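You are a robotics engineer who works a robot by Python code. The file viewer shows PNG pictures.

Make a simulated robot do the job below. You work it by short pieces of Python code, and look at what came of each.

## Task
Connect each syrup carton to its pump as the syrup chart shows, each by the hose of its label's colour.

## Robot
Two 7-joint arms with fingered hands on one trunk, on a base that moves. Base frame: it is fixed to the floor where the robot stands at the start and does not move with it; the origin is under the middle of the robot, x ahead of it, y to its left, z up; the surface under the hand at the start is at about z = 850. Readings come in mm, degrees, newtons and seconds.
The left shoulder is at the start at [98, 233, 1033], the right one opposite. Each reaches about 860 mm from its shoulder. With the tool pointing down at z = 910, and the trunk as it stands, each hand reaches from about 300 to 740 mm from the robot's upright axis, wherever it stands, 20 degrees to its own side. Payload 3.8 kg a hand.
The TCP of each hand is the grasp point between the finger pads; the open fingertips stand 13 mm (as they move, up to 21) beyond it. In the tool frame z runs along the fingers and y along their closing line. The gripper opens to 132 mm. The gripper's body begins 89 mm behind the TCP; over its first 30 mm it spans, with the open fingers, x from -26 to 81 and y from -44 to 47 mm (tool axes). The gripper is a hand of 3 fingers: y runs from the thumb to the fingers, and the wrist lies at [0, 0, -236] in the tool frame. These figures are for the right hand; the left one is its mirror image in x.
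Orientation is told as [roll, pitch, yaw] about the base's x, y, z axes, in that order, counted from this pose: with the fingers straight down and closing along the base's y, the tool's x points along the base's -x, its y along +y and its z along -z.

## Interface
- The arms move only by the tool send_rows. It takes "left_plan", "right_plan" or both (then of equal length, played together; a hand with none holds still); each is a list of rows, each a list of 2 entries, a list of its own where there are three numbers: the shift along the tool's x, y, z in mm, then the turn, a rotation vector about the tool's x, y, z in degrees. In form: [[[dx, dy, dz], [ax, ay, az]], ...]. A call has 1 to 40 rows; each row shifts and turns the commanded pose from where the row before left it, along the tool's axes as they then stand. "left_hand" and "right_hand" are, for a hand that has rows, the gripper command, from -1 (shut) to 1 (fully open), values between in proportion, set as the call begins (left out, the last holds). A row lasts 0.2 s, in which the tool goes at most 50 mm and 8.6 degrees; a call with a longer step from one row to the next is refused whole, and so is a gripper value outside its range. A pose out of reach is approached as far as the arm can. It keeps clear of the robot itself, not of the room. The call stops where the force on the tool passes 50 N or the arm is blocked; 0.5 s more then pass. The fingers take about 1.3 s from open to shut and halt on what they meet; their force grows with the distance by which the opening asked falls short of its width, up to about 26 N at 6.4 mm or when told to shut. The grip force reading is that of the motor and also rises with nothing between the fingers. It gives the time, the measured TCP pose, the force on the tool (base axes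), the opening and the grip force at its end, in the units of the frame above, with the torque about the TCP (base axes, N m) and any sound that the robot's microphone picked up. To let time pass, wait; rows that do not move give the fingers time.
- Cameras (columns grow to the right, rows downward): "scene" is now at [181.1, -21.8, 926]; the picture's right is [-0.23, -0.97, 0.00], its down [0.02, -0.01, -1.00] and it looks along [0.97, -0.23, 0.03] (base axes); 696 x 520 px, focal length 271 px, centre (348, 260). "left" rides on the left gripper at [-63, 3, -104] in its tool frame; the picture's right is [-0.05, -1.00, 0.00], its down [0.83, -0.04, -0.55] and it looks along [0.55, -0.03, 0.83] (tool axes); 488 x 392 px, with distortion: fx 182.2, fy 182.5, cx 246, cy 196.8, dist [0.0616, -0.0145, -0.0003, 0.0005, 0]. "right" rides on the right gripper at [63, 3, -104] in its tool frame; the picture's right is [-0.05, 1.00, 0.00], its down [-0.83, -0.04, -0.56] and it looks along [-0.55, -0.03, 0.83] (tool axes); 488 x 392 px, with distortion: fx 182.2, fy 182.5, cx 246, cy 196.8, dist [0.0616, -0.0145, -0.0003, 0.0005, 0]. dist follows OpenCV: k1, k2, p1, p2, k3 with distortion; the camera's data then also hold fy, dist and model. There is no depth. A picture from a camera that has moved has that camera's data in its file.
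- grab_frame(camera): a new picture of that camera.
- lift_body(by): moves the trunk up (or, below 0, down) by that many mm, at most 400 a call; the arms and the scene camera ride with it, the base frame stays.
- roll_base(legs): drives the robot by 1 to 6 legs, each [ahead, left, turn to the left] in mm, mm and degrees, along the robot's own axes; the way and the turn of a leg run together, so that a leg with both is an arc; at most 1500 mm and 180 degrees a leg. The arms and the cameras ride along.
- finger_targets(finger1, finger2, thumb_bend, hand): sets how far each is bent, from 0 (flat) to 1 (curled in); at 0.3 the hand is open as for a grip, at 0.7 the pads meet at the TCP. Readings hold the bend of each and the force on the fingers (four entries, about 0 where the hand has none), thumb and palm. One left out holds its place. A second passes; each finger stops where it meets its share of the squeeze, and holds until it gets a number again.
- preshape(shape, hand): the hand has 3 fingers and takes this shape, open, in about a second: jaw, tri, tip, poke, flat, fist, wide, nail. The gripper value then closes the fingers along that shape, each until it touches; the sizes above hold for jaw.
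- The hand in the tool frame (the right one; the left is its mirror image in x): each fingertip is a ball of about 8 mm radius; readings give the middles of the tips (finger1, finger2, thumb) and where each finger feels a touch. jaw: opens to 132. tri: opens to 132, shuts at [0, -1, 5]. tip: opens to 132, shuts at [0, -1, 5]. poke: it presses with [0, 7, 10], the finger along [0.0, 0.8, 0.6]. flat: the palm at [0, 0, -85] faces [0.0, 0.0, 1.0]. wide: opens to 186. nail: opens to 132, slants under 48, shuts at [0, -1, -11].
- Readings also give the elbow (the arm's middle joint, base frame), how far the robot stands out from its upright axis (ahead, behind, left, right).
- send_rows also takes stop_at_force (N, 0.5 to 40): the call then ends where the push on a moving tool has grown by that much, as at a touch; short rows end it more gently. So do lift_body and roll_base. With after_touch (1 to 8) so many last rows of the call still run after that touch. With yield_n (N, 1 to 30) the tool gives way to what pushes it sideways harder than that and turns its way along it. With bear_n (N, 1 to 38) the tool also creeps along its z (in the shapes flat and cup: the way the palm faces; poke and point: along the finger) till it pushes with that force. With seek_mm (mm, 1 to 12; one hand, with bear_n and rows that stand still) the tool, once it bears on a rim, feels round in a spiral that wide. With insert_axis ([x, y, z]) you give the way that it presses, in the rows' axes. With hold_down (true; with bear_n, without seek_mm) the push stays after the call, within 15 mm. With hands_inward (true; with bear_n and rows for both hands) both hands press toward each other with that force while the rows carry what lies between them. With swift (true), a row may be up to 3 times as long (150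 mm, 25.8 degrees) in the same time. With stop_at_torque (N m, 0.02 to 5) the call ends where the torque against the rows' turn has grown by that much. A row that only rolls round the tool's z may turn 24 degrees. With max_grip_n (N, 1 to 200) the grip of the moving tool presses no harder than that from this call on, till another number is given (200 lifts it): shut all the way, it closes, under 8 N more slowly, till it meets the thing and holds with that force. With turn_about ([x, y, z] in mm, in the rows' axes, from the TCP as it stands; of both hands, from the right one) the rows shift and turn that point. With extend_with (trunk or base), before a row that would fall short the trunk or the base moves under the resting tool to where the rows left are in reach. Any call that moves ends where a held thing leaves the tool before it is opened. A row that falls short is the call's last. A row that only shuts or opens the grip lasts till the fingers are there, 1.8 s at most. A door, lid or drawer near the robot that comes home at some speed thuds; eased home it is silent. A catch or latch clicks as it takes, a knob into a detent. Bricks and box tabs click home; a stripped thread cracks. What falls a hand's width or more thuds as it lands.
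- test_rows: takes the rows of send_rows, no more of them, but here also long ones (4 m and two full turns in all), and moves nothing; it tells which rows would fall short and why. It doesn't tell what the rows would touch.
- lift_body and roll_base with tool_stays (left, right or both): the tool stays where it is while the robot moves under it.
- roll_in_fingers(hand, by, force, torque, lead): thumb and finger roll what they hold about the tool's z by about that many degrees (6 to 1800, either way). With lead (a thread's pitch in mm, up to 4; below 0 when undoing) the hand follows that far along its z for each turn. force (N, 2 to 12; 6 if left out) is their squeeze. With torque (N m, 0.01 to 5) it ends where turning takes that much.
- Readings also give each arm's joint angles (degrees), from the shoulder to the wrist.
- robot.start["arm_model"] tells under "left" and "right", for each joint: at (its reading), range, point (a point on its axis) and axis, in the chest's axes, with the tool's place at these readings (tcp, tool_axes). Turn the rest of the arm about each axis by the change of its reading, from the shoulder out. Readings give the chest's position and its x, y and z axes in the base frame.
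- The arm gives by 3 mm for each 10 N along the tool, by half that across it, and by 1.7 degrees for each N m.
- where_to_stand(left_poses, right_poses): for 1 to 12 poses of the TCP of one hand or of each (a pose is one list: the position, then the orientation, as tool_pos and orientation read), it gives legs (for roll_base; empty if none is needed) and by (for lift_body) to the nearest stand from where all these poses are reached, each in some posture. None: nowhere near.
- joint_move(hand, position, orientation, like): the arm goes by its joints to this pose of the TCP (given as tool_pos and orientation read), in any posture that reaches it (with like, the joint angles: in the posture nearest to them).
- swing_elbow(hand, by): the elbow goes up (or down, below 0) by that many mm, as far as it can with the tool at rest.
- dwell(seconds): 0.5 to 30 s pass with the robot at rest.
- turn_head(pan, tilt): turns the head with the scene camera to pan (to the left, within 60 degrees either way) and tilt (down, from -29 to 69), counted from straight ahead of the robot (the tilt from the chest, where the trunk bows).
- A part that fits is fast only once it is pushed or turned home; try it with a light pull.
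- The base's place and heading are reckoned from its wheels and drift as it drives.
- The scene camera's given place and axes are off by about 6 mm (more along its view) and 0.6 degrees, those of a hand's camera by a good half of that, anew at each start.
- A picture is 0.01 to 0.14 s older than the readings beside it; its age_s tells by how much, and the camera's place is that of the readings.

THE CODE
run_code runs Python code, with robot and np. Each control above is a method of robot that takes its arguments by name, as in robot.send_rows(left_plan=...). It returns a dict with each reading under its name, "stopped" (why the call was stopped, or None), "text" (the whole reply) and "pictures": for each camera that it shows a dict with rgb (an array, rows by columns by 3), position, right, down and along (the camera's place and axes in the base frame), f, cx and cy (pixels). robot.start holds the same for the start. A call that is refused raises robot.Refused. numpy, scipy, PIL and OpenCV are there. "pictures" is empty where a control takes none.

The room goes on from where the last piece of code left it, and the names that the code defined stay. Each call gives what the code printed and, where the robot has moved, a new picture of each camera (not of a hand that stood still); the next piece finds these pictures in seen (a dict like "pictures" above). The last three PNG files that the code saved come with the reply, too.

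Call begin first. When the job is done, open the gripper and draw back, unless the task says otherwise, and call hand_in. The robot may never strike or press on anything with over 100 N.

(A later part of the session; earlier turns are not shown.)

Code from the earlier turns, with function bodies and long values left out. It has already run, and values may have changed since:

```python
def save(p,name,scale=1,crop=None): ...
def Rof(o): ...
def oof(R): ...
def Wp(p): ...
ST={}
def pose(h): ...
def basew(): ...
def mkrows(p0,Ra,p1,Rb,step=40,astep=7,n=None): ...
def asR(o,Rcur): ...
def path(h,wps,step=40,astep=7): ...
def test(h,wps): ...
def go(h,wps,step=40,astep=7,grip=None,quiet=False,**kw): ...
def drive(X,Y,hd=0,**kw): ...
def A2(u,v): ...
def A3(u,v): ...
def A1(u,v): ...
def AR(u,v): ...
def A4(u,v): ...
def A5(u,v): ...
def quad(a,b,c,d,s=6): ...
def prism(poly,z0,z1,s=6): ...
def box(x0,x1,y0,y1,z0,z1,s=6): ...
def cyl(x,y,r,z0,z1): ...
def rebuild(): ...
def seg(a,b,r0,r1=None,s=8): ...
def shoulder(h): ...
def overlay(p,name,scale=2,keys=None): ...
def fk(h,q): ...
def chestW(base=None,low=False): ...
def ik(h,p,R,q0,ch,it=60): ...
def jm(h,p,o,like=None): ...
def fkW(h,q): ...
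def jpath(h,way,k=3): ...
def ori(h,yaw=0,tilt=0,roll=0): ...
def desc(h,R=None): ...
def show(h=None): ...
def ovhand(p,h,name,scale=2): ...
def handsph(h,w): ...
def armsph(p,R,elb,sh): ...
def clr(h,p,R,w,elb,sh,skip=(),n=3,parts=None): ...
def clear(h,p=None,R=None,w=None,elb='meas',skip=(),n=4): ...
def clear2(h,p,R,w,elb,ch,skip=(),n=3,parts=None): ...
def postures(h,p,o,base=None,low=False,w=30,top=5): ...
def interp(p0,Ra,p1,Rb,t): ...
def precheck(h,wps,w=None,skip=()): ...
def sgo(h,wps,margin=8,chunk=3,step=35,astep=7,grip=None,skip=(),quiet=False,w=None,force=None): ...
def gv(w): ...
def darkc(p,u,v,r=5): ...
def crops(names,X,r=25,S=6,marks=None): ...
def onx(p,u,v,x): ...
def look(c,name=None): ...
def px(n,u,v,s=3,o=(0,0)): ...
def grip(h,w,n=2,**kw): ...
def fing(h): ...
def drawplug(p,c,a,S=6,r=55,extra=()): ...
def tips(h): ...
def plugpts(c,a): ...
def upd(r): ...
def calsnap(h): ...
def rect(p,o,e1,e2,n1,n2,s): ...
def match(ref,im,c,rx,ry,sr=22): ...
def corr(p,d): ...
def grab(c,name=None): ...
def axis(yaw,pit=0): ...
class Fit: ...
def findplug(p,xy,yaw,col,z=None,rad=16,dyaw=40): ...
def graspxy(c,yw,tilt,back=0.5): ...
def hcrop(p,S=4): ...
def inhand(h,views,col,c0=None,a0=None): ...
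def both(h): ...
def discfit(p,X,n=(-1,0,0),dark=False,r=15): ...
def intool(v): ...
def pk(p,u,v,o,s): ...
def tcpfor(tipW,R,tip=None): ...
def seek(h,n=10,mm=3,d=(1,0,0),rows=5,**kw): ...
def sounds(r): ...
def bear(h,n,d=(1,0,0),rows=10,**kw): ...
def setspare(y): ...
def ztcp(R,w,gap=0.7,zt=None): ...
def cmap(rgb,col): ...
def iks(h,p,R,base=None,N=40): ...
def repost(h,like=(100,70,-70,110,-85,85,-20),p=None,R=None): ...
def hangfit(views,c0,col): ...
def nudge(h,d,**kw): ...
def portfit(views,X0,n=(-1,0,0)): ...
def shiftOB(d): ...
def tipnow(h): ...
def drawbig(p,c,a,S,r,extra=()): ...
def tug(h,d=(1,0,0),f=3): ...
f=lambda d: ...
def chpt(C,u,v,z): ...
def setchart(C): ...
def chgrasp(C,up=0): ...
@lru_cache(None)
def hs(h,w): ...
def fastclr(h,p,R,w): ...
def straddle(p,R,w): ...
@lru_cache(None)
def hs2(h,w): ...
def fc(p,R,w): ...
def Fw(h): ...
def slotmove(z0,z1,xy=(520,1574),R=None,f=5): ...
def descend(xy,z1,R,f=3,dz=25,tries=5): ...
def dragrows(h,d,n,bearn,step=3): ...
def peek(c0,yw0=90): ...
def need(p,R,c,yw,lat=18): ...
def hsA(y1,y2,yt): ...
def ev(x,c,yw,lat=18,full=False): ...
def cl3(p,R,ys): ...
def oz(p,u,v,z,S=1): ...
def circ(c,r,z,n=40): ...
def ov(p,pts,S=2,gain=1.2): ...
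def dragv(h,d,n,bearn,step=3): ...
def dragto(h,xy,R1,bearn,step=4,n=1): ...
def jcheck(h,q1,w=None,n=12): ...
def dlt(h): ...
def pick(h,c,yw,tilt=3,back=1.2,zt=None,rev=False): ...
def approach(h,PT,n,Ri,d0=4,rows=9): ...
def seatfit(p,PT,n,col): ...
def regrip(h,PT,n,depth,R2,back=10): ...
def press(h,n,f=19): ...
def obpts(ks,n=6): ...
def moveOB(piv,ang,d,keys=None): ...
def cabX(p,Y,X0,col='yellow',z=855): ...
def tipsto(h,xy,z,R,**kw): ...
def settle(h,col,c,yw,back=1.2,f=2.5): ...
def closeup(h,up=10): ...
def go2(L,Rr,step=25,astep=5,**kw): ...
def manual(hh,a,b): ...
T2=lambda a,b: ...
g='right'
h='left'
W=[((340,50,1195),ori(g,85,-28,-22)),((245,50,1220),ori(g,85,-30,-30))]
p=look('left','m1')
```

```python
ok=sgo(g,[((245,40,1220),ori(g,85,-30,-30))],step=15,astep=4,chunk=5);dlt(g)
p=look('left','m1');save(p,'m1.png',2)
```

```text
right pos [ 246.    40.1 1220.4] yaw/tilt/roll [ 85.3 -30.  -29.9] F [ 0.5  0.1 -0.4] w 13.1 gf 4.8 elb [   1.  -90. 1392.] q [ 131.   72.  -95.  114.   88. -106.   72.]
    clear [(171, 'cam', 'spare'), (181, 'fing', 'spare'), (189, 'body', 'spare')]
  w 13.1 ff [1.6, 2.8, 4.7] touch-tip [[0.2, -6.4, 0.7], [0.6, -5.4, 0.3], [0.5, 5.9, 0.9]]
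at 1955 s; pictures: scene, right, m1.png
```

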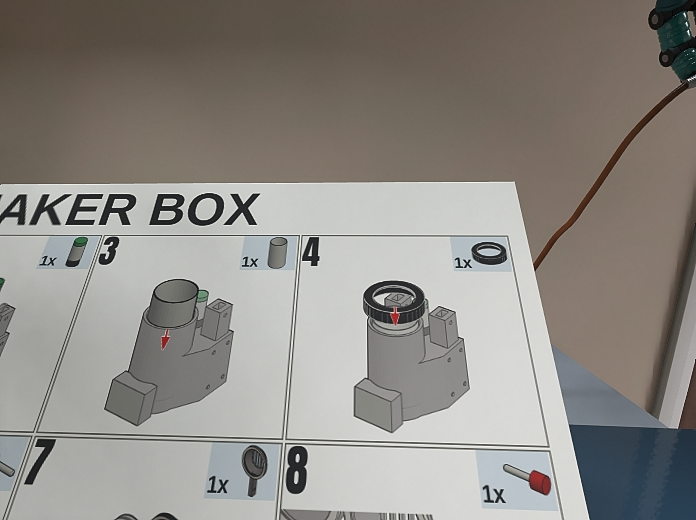

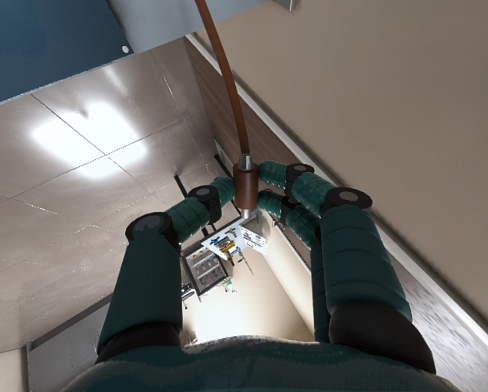

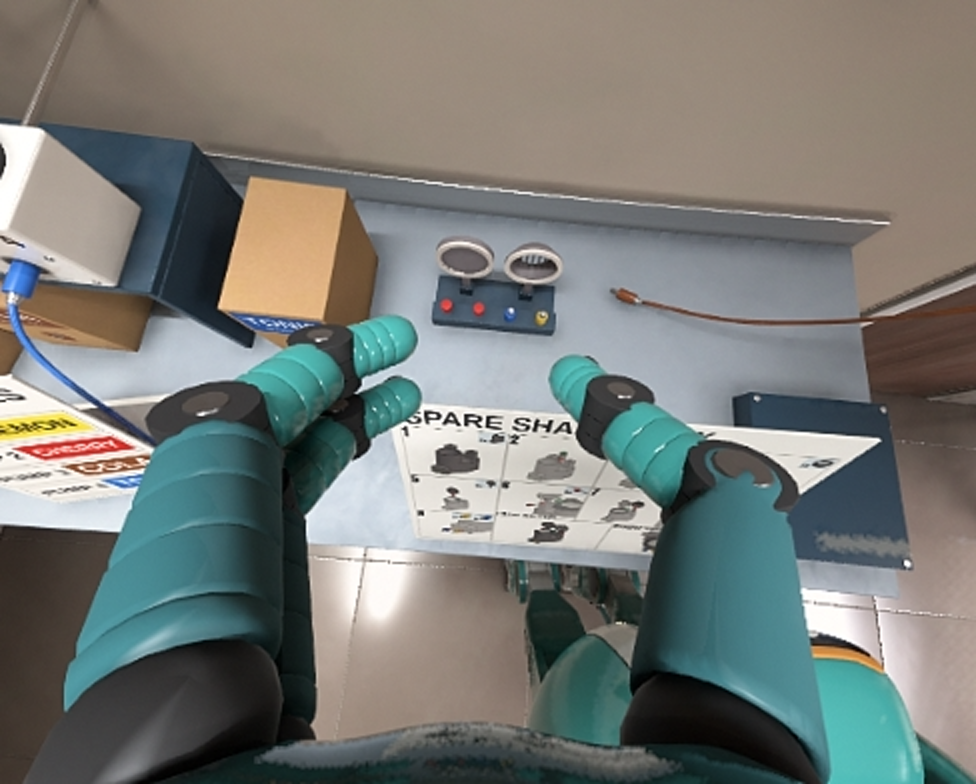

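```python
a_=oz(p,641,301,860,2);b_=oz(p,611,291,860,2);ywB=np.degrees(np.arctan2(*(b_-a_)[1::-1]));cB=(a_+b_)/2;print(a_,b_,ywB)
for dx,dy in ((0,0),(-25,-15),(-50,-20)):
    c=cB+[dx,dy,0]
    W=[((300,480,1280),ori(h,40,25,0)),((c[0],c[1],1100),ori(h,ywB,3,-5)),((c[0],c[1],865),ori(h,ywB,3,1.2))]
    print(c,precheck(h,W))
```

```text
[404.2 336.1 860. ] [419.6 386.5 860. ] 73.0091767080138
[411.9 361.3 860. ] ([((165, 'fing', 'spare'), [135.0, 49.0, -91.0, 79.0, -75.0, 102.0, 3.0]), ((96, 'fing', 'wall'), [115.0, 14.0, -92.0, 22.0, -69.0, 93.0, 15.0]), ((-16, 'fore', 'spare'), [96.0, 11.0, -98.0, 31.0, -71.0, 75.0, 20.0])], 4)
[386.9 346.3 860. ] ([((165, 'fing', 'spare'), [135.0, 49.0, -91.0, 79.0, -75.0, 102.0, 3.0]), ((121, 'fing', 'wall'), [116.0, 21.0, -92.0, 40.0, -68.0, 90.0, 25.0]), ((-5, 'fore', 'spare'), [95.0, 3.0, -97.0, 18.0, -72.0, 79.0, 15.0])], 0)
[361.9 341.3 860. ] ([((165, 'fing', 'spare'), [135.0, 49.0, -91.0, 79.0, -75.0, 102.0, 3.0]), ((146, 'fing', 'wall'), [118.0, 25.0, -92.0, 52.0, -68.0, 88.0, 33.0]), ((20, 'fore', 'spare'), [97.0, 13.0, -99.0, 41.0, -73.0, 75.0, 29.0])], 0)
at 1955 s; pictures: none, as the robot has not moved
```

```python
qL=np.array(ST['left_joint angles'])
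for b in [(-200,340,0),(-200,250,0),(-200,180,0),(-200,250,-12),(-200,300,-15),(-200,250,-25)]:
    ch=chestW(b)
    out=[]
    for c in ((412,361),(385,345)):
        q=np.array([110,30,-92,50,-70,85,20.])
        for z in (1100,1000,865): q,e,ok=ik(h,(*c,z),ori(h,73,3,1.2),q,ch)
        out.append((ok,q.round().tolist(),clear2(h,np.array((*c,865.)),ori(h,73,3,1.2),44,e,ch,n=1)))
    q,e,ok=ik(g,*pose(g),ST['right_joint angles'],ch)
    print(b,out,ok,q.round())
print(chestW()[0],chestW((-200,340,0))[0])
```

```text
(-200, 340, 0) [(False, [95.0, -1.0, -97.0, 5.0, -70.0, 81.0, 7.0], [(8, 'fore', 'spare')]), (True, [96.0, 5.0, -97.0, 24.0, -73.0, 79.0, 19.0], [(1, 'fore', 'spare')])] True [ 132.   73.  -95.  115.   88. -106.   72.]
(-200, 250, 0) [(True, [94.0, 20.0, -97.0, 33.0, -74.0, 77.0, 13.0], [(10, 'upper', 'spare')]), (True, [95.0, 25.0, -98.0, 49.0, -75.0, 74.0, 24.0], [(27, 'upper', 'spare')])] True [ 133.   58.  -93.  109.   94. -108.   81.]
(-200, 180, 0) [(True, [92.0, 31.0, -97.0, 43.0, -74.0, 75.0, 12.0], [(20, 'upper', 'spare')]), (True, [94.0, 35.0, -98.0, 56.0, -76.0, 72.0, 21.0], [(33, 'fore', 'spare')])] True [ 133.   46.  -91.  101.   97. -110.   86.]
(-200, 250, -12) [(True, [92.0, 44.0, -99.0, 62.0, -76.0, 71.0, 28.0], [(42, 'upper', 'spare')]), (True, [94.0, 46.0, -100.0, 71.0, -77.0, 69.0, 36.0], [(50, 'upper', 'spare')])] True [ 133.   45.  -91.   99.   91. -103.   74.]
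(-200, 300, -15) [(True, [93.0, 42.0, -99.0, 61.0, -76.0, 71.0, 33.0], [(41, 'upper', 'spare')]), (True, [94.0, 44.0, -100.0, 69.0, -77.0, 70.0, 40.0], [(48, 'upper', 'spare')])] True [ 131.   49.  -91.  100.   88. -100.   69.]
(-200, 250, -25) [(True, [91.0, 66.0, -103.0, 81.0, -77.0, 66.0, 38.0], [(58, 'cam', 'rack')]), (True, [92.0, 67.0, -104.0, 88.0, -80.0, 65.0, 44.0], [(65, 'upper', 'spare')])] True [133.  31. -88.  87.  89. -98.  66.]
[-219.7  340.2 1183.6] [-217.  340. 1182.]
at 1955 s; pictures: none, as the robot has not moved
```

```python
r=drive(-200,300,-15,tool_stays='right');dlt(g)
W=[((320,420,1240),ori(h,45,20,-5)),((405,365,1090),ori(h,ywB,3,-5)),((411,361,960),ori(h,ywB,3,1.2))]
print(precheck(h,W))
ok=sgo(h,W,chunk=4,grip=gv(44))
p=look('left','m1');save(p,'m1.png',2)
cB,ywB=findplug(p,cB[:2],ywB,'brown',rad=20,dyaw=15);dlt(g)
save(drawplug(p,cB,axis(ywB),8,40,[]),'m2.png')
```

```text
base [-204.1  300.6  -15. ] None
  w 13.1 ff [1.8, 2.8, 4.9] touch-tip [[-0.2, -5.6, 0.4], [-0.4, -7.0, 0.9], [1.4, 5.5, 0.9]]
([((164, 'fing', 'spare'), [131.0, 67.0, -94.0, 93.0, -75.0, 101.0, 20.0]), ((103, 'fing', 'wall'), [113.0, 54.0, -96.0, 71.0, -70.0, 85.0, 35.0]), ((86, 'upper', 'spare'), [101.0, 46.0, -99.0, 64.0, -71.0, 79.0, 32.0])], 0)
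left pos [411.9 360.9 958.8] yaw/tilt/roll [72.7  3.1  1. ] F [ 0.6  0.3 -0.5] w 43.4 gf 0.1 elb [ 199.  549. 1255.] q [100.  45. -99.  63. -71.  79.  32.]
    clear [(85, 'upper', 'spare'), (92, 'fing', 'wall'), (98, 'cam', 'rack')]
plug [400.7 359.  860. ] yaw 60.5 score 167
  w 13.1 ff [1.8, 2.9, 4.8] touch-tip [[0.3, -5.8, 0.5], [1.0, -6.9, 1.5], [1.2, 6.2, 0.7]]
at 1969 s; pictures: scene, left, m1.png, m2.png
```

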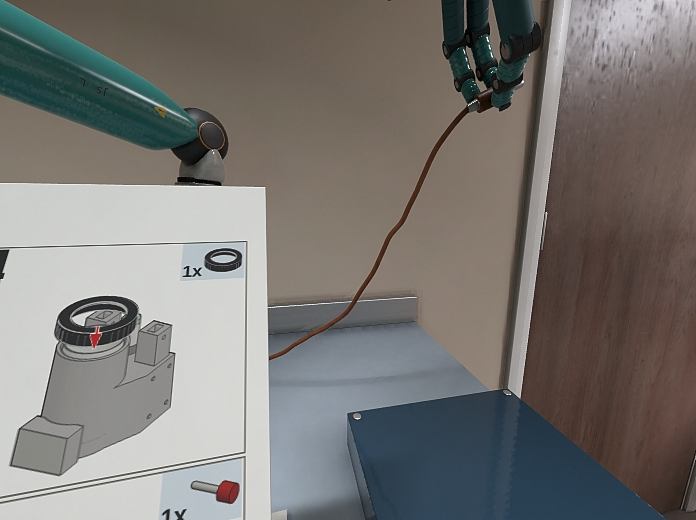

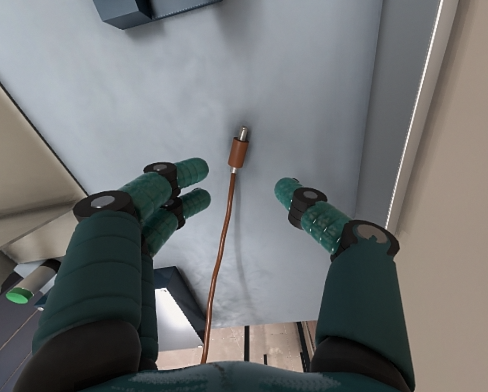

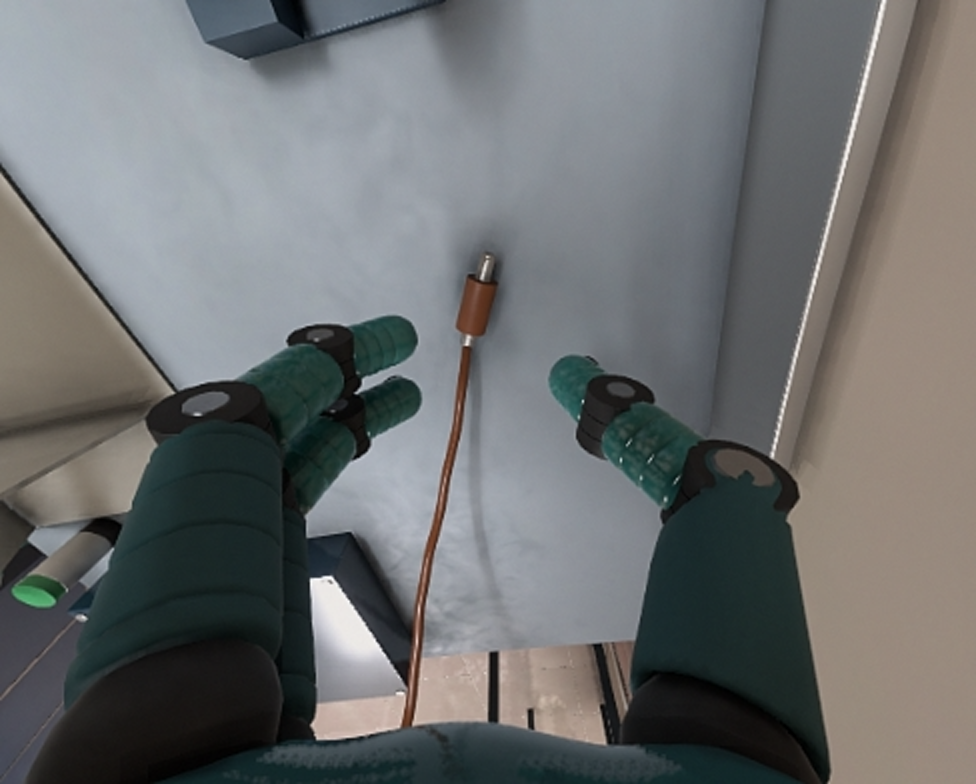

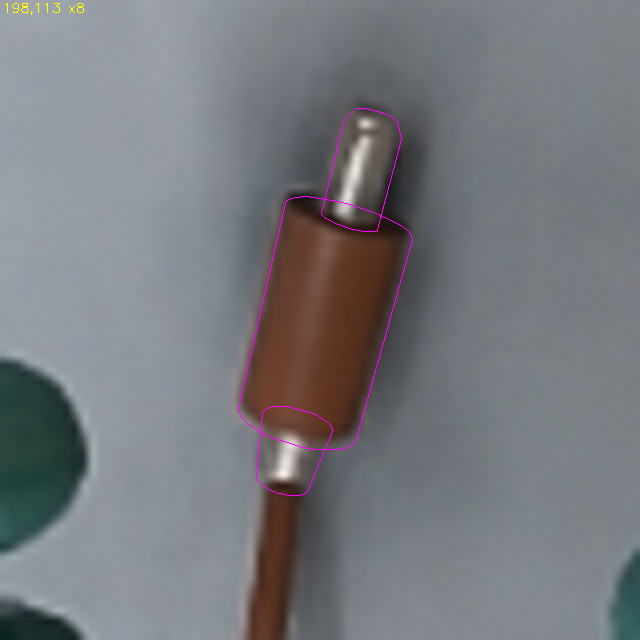

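```python
pr,Rr=pose(g)
ok=sgo(g,[(pr+[15,15,-55],Rr)],step=12,chunk=6,quiet=True);dlt(g)
ok=sgo(h,[((cB[0],cB[1],915),ori(h,ywB,3,1.2))],step=12,chunk=6)
p=look('left','m1');save(p,'m1.png',2)
cB,ywB=findplug(p,cB[:2],ywB,'brown',rad=12,dyaw=15)
save(drawplug(p,cB,axis(ywB),8,40,[]),'m2.png')
```

```text
w 13.1 ff [1.8, 2.9, 4.8] touch-tip [[0.9, -6.1, 0.8], [0.2, -5.9, 1.0], [1.6, 5.5, 0.0]]
left pos [396.8 361.3 915.1] yaw/tilt/roll [60.9  3.1  1.2] F [ 0.5 -0.5  0.6] w 43.4 gf 0.0 elb [ 201.  558. 1236.] q [ 97.  46. -99.  68. -75.  74.  24.]
    clear [(70, 'upper', 'spare'), (73, 'cam', 'rack'), (91, 'fing', 'rack')]
plug [404.7 259.  860. ] yaw 138.4 score 0
at 1974 s; pictures: scene, right, left, m1.png, m2.png
```

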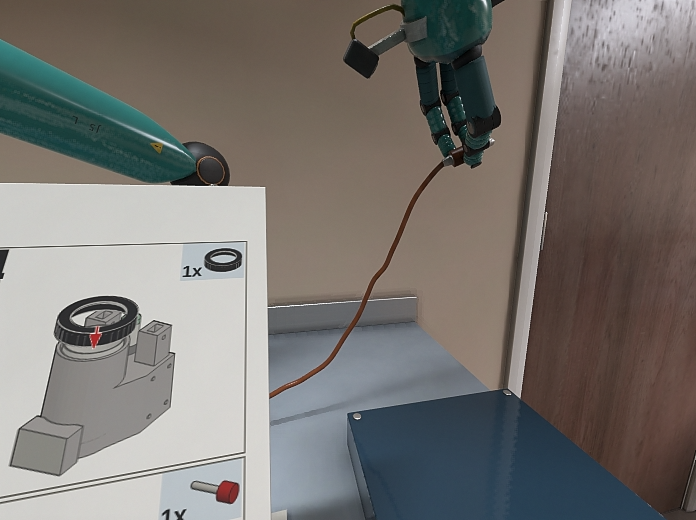

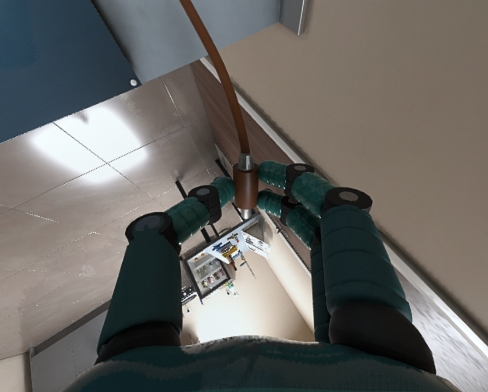

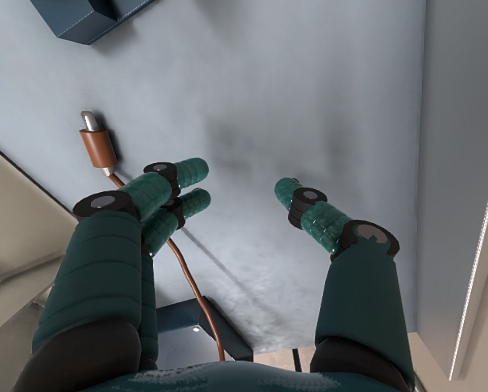

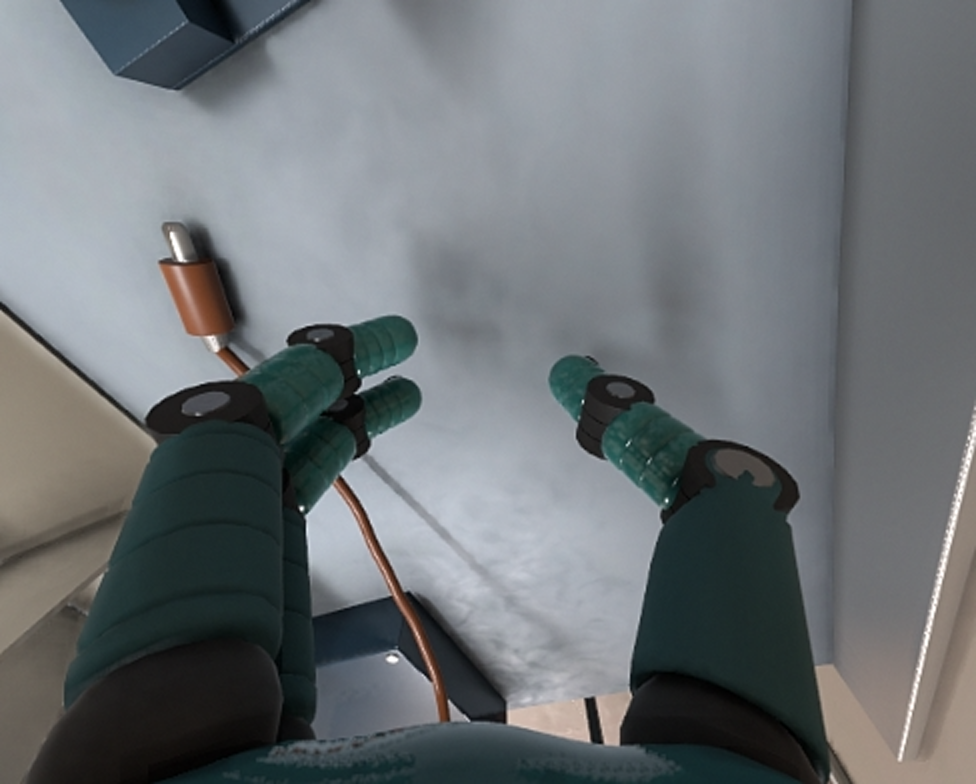

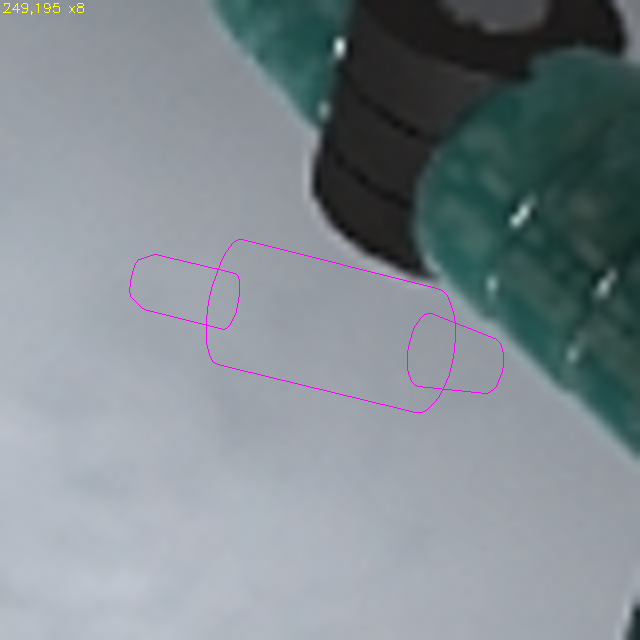

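```python
a_=oz(p,218,348,860,2);b_=oz(p,172,224,860,2);ywB=np.degrees(np.arctan2(*(b_-a_)[1::-1]));cB=(a_+b_)/2;print(a_,b_,ywB)
cB,ywB=findplug(p,cB[:2],ywB,'brown',rad=8,dyaw=10)
print('chart foot',oz(p,0,303,851,2),oz(p,160,440,851,2),'rack',oz(p,180,88,851,2))
for dx,dy in ((0,0),(25,-40),(40,-60)):
    c=cB+[dx,dy,0]
    W=[((c[0],c[1],915),ori(h,ywB,3,1.2)),((c[0],c[1],865),ori(h,ywB,3,1.2))]
    print(c,precheck(h,W))
```

```text
[273.2 404.3 860. ] [298.9 451.1 860. ] 61.226817331964725
plug [285.  425.3 860. ] yaw 65.9 score 269
chart foot [190.8 462.6 851. ] [189.7 374.9 851. ] rack [332. 483. 851.]
[285.  425.3 860. ] ([((48, 'cam', 'rack'), [100.0, 66.0, -103.0, 105.0, -82.0, 68.0, 47.0]), ((45, 'fing', 'spare'), [95.0, 63.0, -105.0, 103.0, -86.0, 63.0, 48.0])], 0)
[310.  385.3 860. ] ([((62, 'cam', 'rack'), [100.0, 58.0, -102.0, 96.0, -79.0, 69.0, 45.0]), ((53, 'cam', 'rack'), [95.0, 55.0, -104.0, 94.0, -83.0, 64.0, 46.0])], 0)
[325.  365.3 860. ] ([((70, 'cam', 'rack'), [99.0, 54.0, -101.0, 90.0, -78.0, 70.0, 43.0]), ((65, 'cam', 'rack'), [95.0, 51.0, -103.0, 88.0, -81.0, 65.0, 44.0])], 0)
at 1974 s; pictures: none, as the robot has not moved
```

```python
ok=sgo(h,[((cB[0]+3,cB[1]-2,925),ori(h,ywB,3,1.2))],step=20,chunk=4)
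p=look('left','m1');save(p,'m1.png',2)
cB,ywB=findplug(p,cB[:2],ywB,'brown',rad=8,dyaw=10)
save(drawplug(p,cB,axis(ywB),8,40,[]),'m2.png');dlt(g)
```

```text
left pos [290.5 423.  925.6] yaw/tilt/roll [65.9  3.   1.3] F [-0.6 -0.7  0.2] w 43.4 gf 0.1 elb [ 164.  653. 1276.] q [ 101.   66. -103.  104.  -80.   69.   46.]
    clear [(66, 'cam', 'rack'), (75, 'fing', 'rack'), (83, 'fing', 'spare')]
plug [287.7 426.6 860. ] yaw 59.5 score 282
  w 13.4 ff [1.8, 2.6, 4.6] touch-tip [[0.0, -5.8, 0.3], [0.6, -5.5, 1.1], [0.2, 7.6, 1.3]]
at 1977 s; pictures: scene, left, m1.png, m2.png
```

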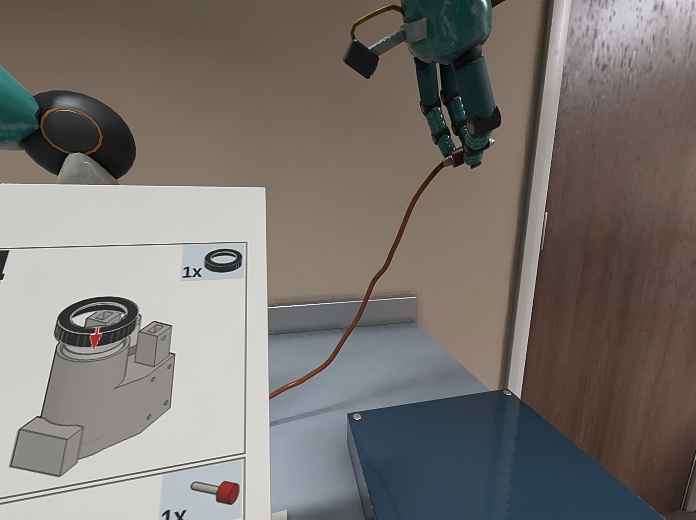

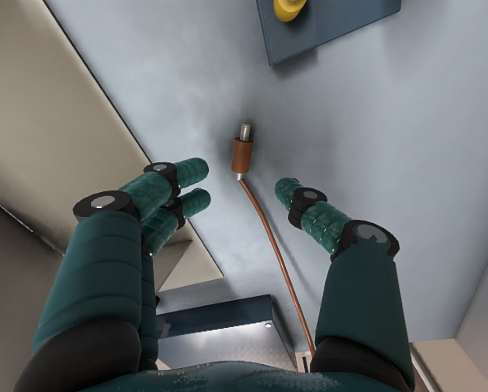

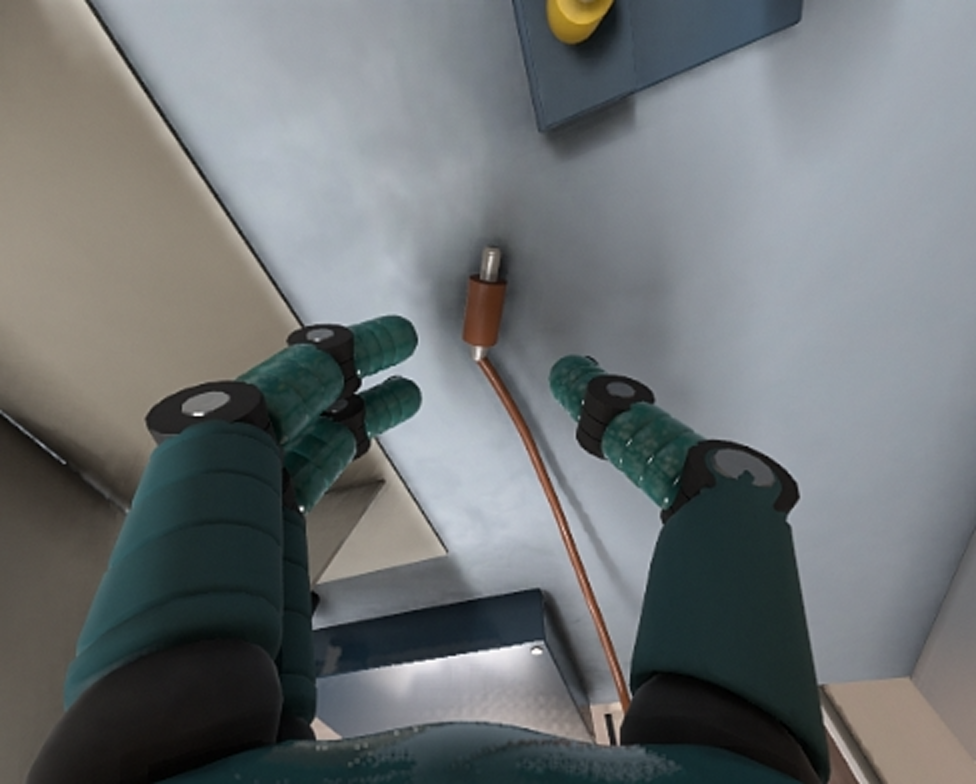

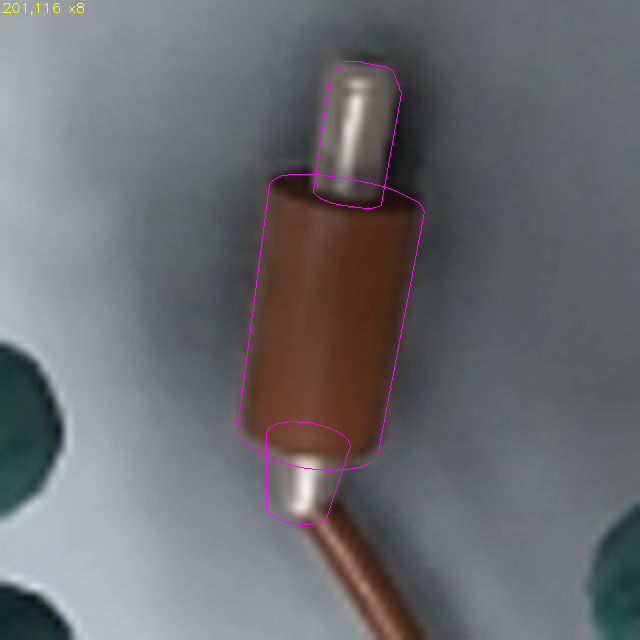

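```python
R,xy=pick(h,cB,ywB)
save(settle(h,'brown',cB,ywB),'m2.png');print(tips(h)[:,2])
```

```text
True [286.3 425.8 869.7] [0.5 0.7 0.2] [864.7 865.  865. ]
  w 43.4 ff [0.0, 0.0, 0.1] touch-tip [None, None, None]
plug [287.  426.5 860. ] yaw 60.8 score 628
in tool [ 1.  -0.3 11.2]
[285.6 425.5 865.3] [0.7 1.  0.7]
  w 43.4 ff [0.1, 0.1, 0.0] touch-tip [None, None, None]
[860.6 860.8 860.8]
at 1985 s; pictures: scene, left, m2.png
```

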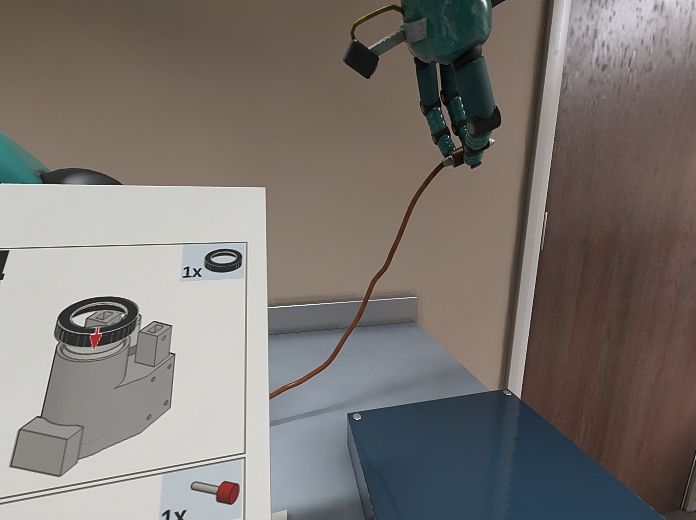

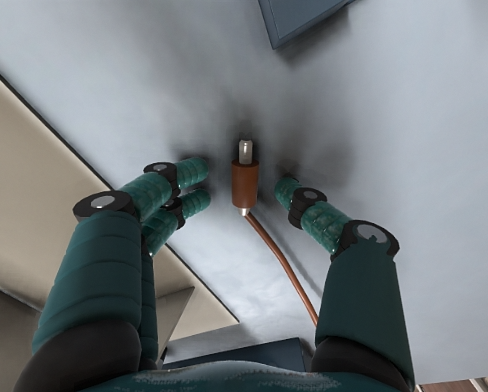

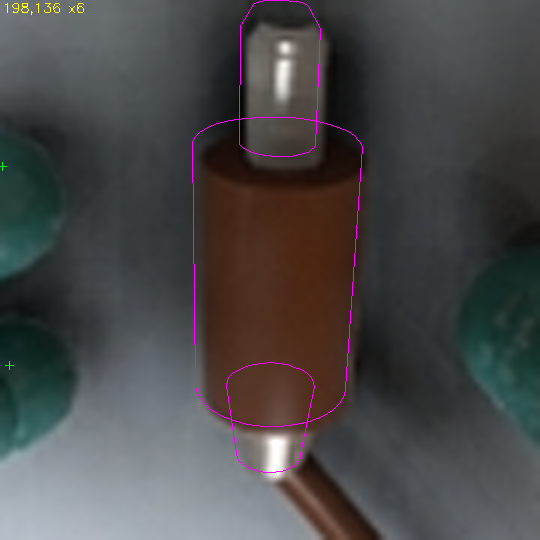

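```python
upd(robot.send_rows(left_plan=[[[0,0,0],[0,0,0]]]*7,bear_n=2.5));print(pose(h)[0],Fw(h),tips(h)[:,2]);dlt(h)
p=look(h,'m1')
for z in (860,858,856):
    c1,yw1=findplug(p,cB[:2],ywB,'brown',z=z,rad=0,dyaw=4);print(pose(h)[1].T@(c1-pose(h)[0]))
c1,yw1=findplug(p,cB[:2],ywB,'brown',z=858,rad=0,dyaw=4)
save(drawplug(p,c1,axis(yw1),6,48,list(tips(h))),'m2.png')
```

```text
[286.4 424.8 864.8] [-0.6  0.5  3.2] [859.8 860.  860.2]
  w 42.9 ff [0.1, 0.1, 2.5] touch-tip [None, None, [5.2, -2.2, 10.0]]
plug [288.6 425.1 860. ] yaw 60.7 score 769
[-1.  -2.1  4.7]
plug [288.2 424.3 858. ] yaw 61.4 score 810
[-0.1 -2.2  6.7]
plug [287.9 423.6 856. ] yaw 61.7 score 840
[ 0.9 -2.3  8.6]
plug [288.2 424.3 858. ] yaw 61.4 score 810
at 1988 s; pictures: scene, m2.png
```

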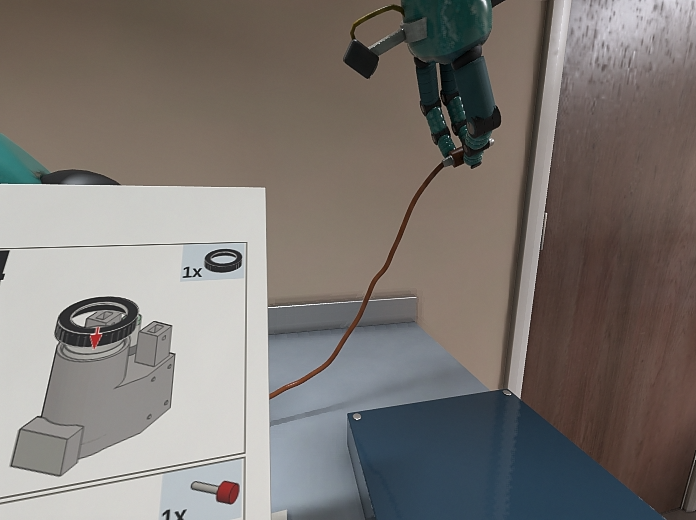

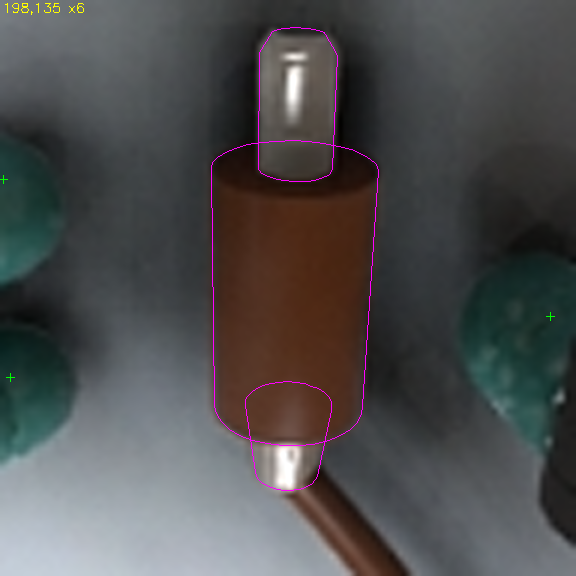

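```python
p0,R=pose(h);nudge(h,R@np.array([0.8,-1.5,0]));print(pose(h)[0],Fw(h))
save(closeup(h),'m2.png');show(h);dlt(g)
```

```text
[286.  424.2 865.4] [0.1 0.7 2. ]
  w 14.8 ff [2.6, 2.6, 5.9] touch-tip [[0.8, -6.1, 0.5], [1.2, -5.5, 3.5], [1.4, 4.5, 3.3]]
None
  w 14.7 ff [2.7, 1.7, 4.5] touch-tip [[0.8, -6.6, -0.2], [-1.0, -7.4, -0.8], [0.0, 6.2, 0.0]]
  w 14.7 ff [2.7, 1.6, 4.4] touch-tip [[0.8, -5.7, 0.6], [-0.3, -7.8, 0.3], [0.9, 6.7, 0.5]]
left pos [285.9 423.  874.1] yaw/tilt/roll [59.4  2.9  1.2] F [ 0.4  0.3 -0.8] w 14.7 gf 4.8 elb [ 176.  650. 1252.] q [  95.   63. -104.  104.  -86.   64.   42.]
    clear [(46, 'cam', 'rack'), (57, 'fing', 'spare'), (58, 'fing', 'rack')]
  w 13.4 ff [2.3, 2.2, 4.6] touch-tip [[0.2, -6.9, 1.5], [0.2, -4.5, 0.6], [0.2, 7.3, 1.4]]
at 1993 s; pictures: scene, left, m2.png
```

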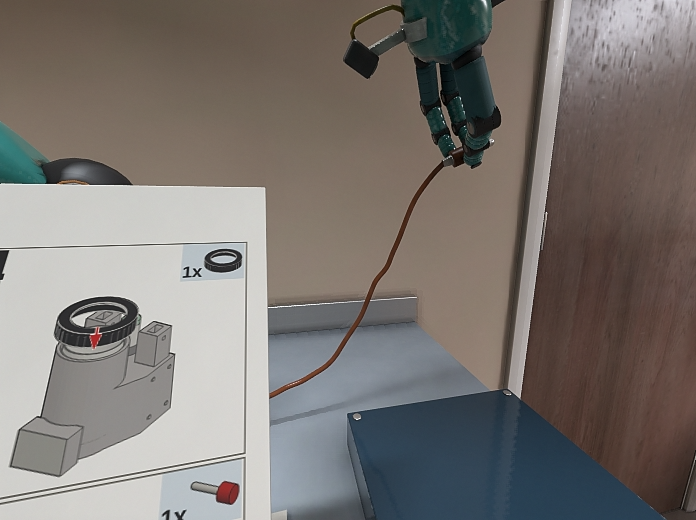

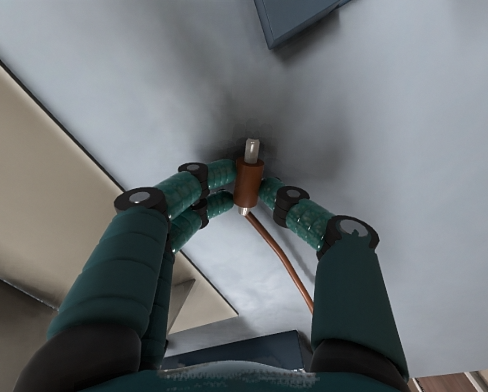

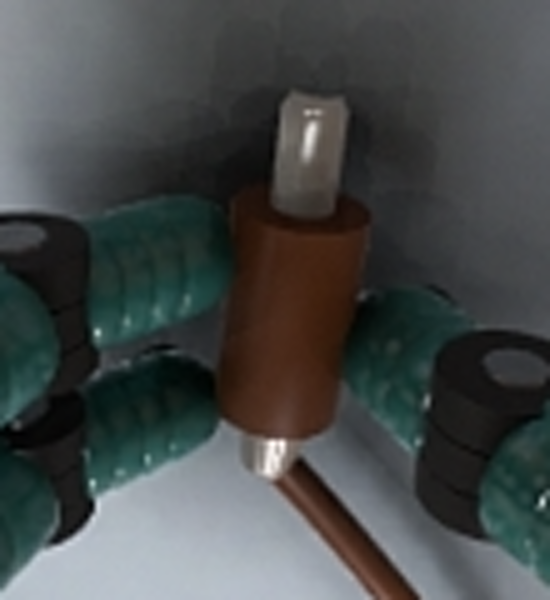

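```python
W=[((295,420,960),ori(h,62,5,0)),((320,400,1190),ori(h,55,22,-5))]
print(precheck(h,W))
ok=sgo(h,W,step=20,astep=4,chunk=6);dlt(h);dlt(g)
L=((290,410,1330),ori(h,20,42,0));Rg=((225,90,1330),ori(g,135,-42,0))
print(precheck(h,[L]),precheck(g,[Rg]))
```

```text
([((50, 'cam', 'rack'), [104.0, 67.0, -101.0, 105.0, -81.0, 73.0, 43.0]), ((99, 'fing', 'rack'), [127.0, 62.0, -96.0, 95.0, -77.0, 99.0, 35.0])], 0)
left pos [ 320.7  398.6 1188.2] yaw/tilt/roll [54.9 22.  -5. ] F [-0.5  0.5 -0.6] w 14.7 gf 5.5 elb [ 135.  610. 1390.] q [127.  62. -95.  95. -78.  99.  35.]
    clear [(147, 'fing', 'spare'), (186, 'upper', 'spare'), (190, 'body', 'spare')]
  w 14.7 ff [2.6, 1.9, 4.4] touch-tip [[-0.2, -5.8, 0.6], [-0.9, -7.7, 0.2], [0.1, 6.6, 0.3]]
  w 13.5 ff [2.0, 2.6, 4.8] touch-tip [[0.4, -6.6, 0.3], [1.1, -6.0, 0.9], [-0.2, 7.0, 1.1]]
([((157, 'fing', 'spare'), [141.0, 68.0, -89.0, 104.0, -87.0, 105.0, 2.0])], 0) ([((135, 'cam', 'spare'), [139.0, 46.0, -83.0, 90.0, 93.0, -106.0, 6.0])], 0)
at 1997 s; pictures: scene, left
```

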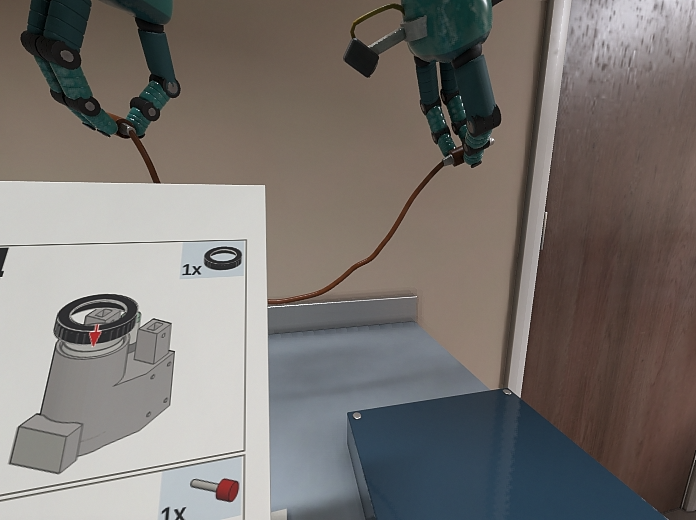

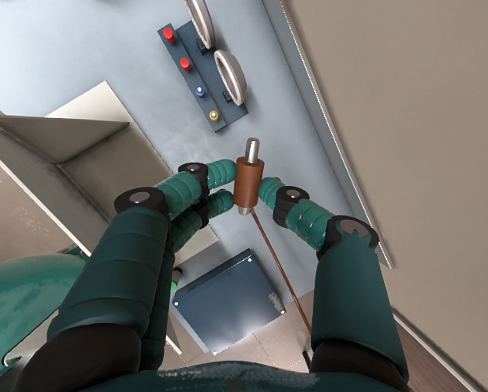

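```python
ok=go2(((320,405,1320),ori(h,45,40,-5)),((255,70,1320),ori(g,105,-40,-25)),step=15,astep=3)
if ok: ok=go2(((300,410,1345),ori(h,20,42,0)),((225,80,1345),ori(g,135,-44,0)),step=15,astep=3)
dlt(h);dlt(g)
r=upd(robot.turn_head(pan=0,tilt=-5))
s=look('scene','m1');save(s,'m1.png',1.5);show()
```

```text
go2 None [ 2.3 11.9] span 344 []
go2 None [1.9 0.9] span 336 []
  w 15.1 ff [2.6, 1.8, 4.5] touch-tip [[0.8, -6.1, 0.7], [0.0, -8.3, 0.5], [0.3, 7.2, -0.1]]
  w 13.5 ff [2.0, 2.6, 4.7] touch-tip [[-0.4, -5.7, 0.6], [0.8, -6.1, 0.2], [-0.5, 7.2, 1.1]]
left pos [ 300.7  408.8 1346.6] yaw/tilt/roll [20.1 41.9  0.1] F [-0.6 -0.7 -0.8] w 15.1 gf 4.8 elb [  62.  631. 1456.] q [148.  66. -99.  99. -83. 100.  -2.]
    clear [(226, 'upper', 'spare'), (247, 'fing', 'wall'), (254, 'fing', 'spare')]
right pos [ 225.5   80.9 1345.2] yaw/tilt/roll [135.  -44.   -0.2] F [-0.5  0.2 -0.8] w 13.5 gf 5.0 elb [ -71.  -36. 1467.] q [ 145.   48.  -92.   90.   96. -101.    4.]
    clear [(252, 'cam', 'spare'), (255, 'fing', 'spare'), (293, 'body', 'spare')]
at 2005 s; pictures: scene, right, left, m1.png
```

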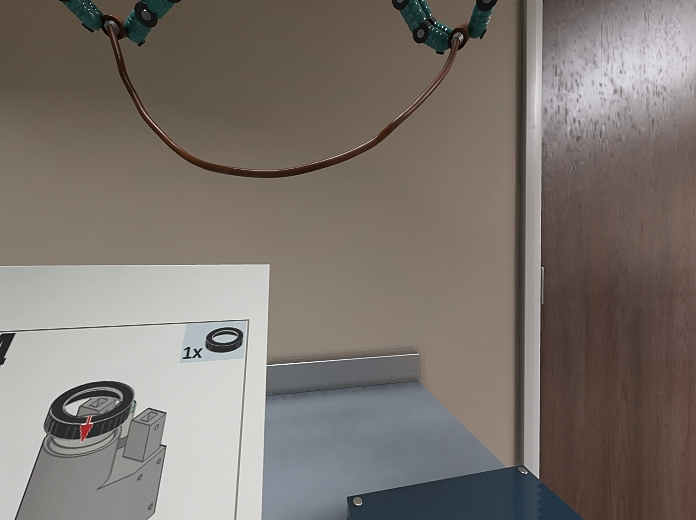

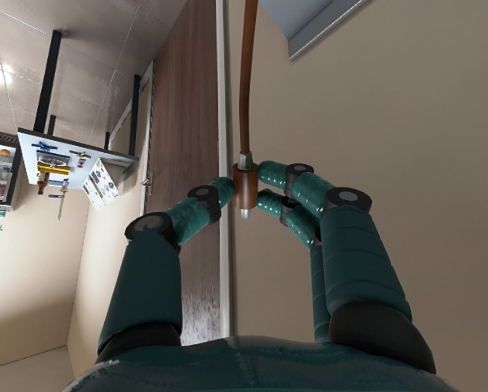

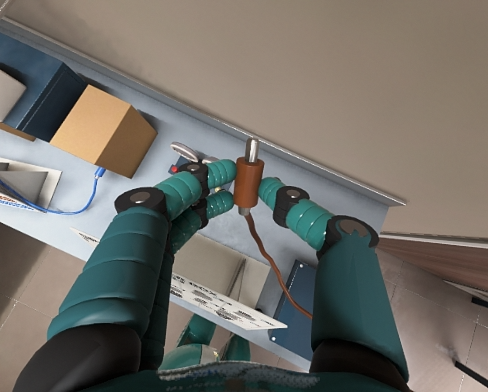

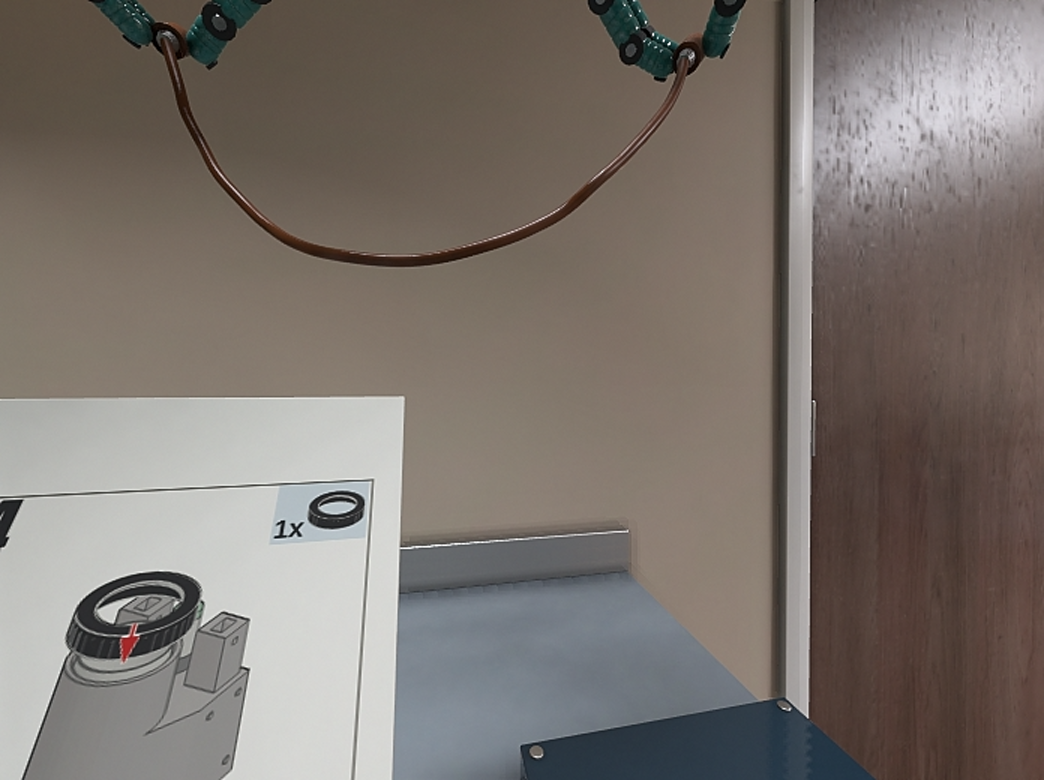

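```python
r=drive(-204,300.6,0);dlt(h);dlt(g)
r=drive(-235,800,0);dlt(h);dlt(g)
if not r['stopped']: r=drive(-235,1262,0);dlt(h);dlt(g)
r=upd(robot.turn_head(pan=-15,tilt=15))
s=look('scene','m1');save(s,'m1.png',1.5);show()
```

```text
base [-200.2  301.4    0. ] None
  w 15.1 ff [2.6, 1.9, 4.6] touch-tip [[0.7, -5.9, 0.4], [0.7, -7.3, 0.1], [0.7, 7.1, 0.2]]
  w 13.8 ff [2.1, 2.2, 4.4] touch-tip [[0.5, -5.4, 0.9], [1.6, -6.1, 0.9], [-0.1, 5.4, 0.2]]
base [-239.1  798.9    0.3] None
  w 13.9 ff [2.9, 1.8, 4.6] touch-tip [[0.7, -6.6, 0.2], [-0.2, -6.9, 0.1], [0.4, 7.1, -0.7]]
  w 13.8 ff [2.1, 2.3, 4.4] touch-tip [[0.6, -5.7, -0.1], [1.6, -6.4, 1.4], [-0.6, 5.7, 1.2]]
base [-227.1 1264.2    0. ] None
  w 13.4 ff [2.6, 1.9, 4.5] touch-tip [[1.3, -7.3, -0.1], [-0.4, -5.9, 0.5], [-1.0, 7.0, 0.5]]
  w 13.8 ff [2.1, 2.3, 4.4] touch-tip [[0.2, -5.7, 0.2], [0.9, -6.1, 0.7], [0.0, 5.5, 0.6]]
left pos [ 227.2 1500.2 1346.7] yaw/tilt/roll [35.2 41.9  0.1] F [-0.2  0.2 -0.5] w 13.4 gf 5.2 elb [ -60. 1650. 1456.] q [148.  66. -99.  99. -83. 100.  -2.]
    clear [(199, 'fing', 'pump1'), (241, 'fing', 'pump2'), (276, 'fing', 'pipe1')]
right pos [ 240.  1164.4 1343.4] yaw/tilt/roll [150.  -44.   -0.2] F [ 0.5  0.6 -0.5] w 13.8 gf 5.0 elb [ -18.  974. 1463.] q [ 145.   48.  -92.   90.   96. -101.    4.]
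    clear [(182, 'fing', 'pump3'), (207, 'fing', 'pump4'), (213, 'fing', 'pump2')]
at 2018 s; pictures: scene, right, left, m1.png
```

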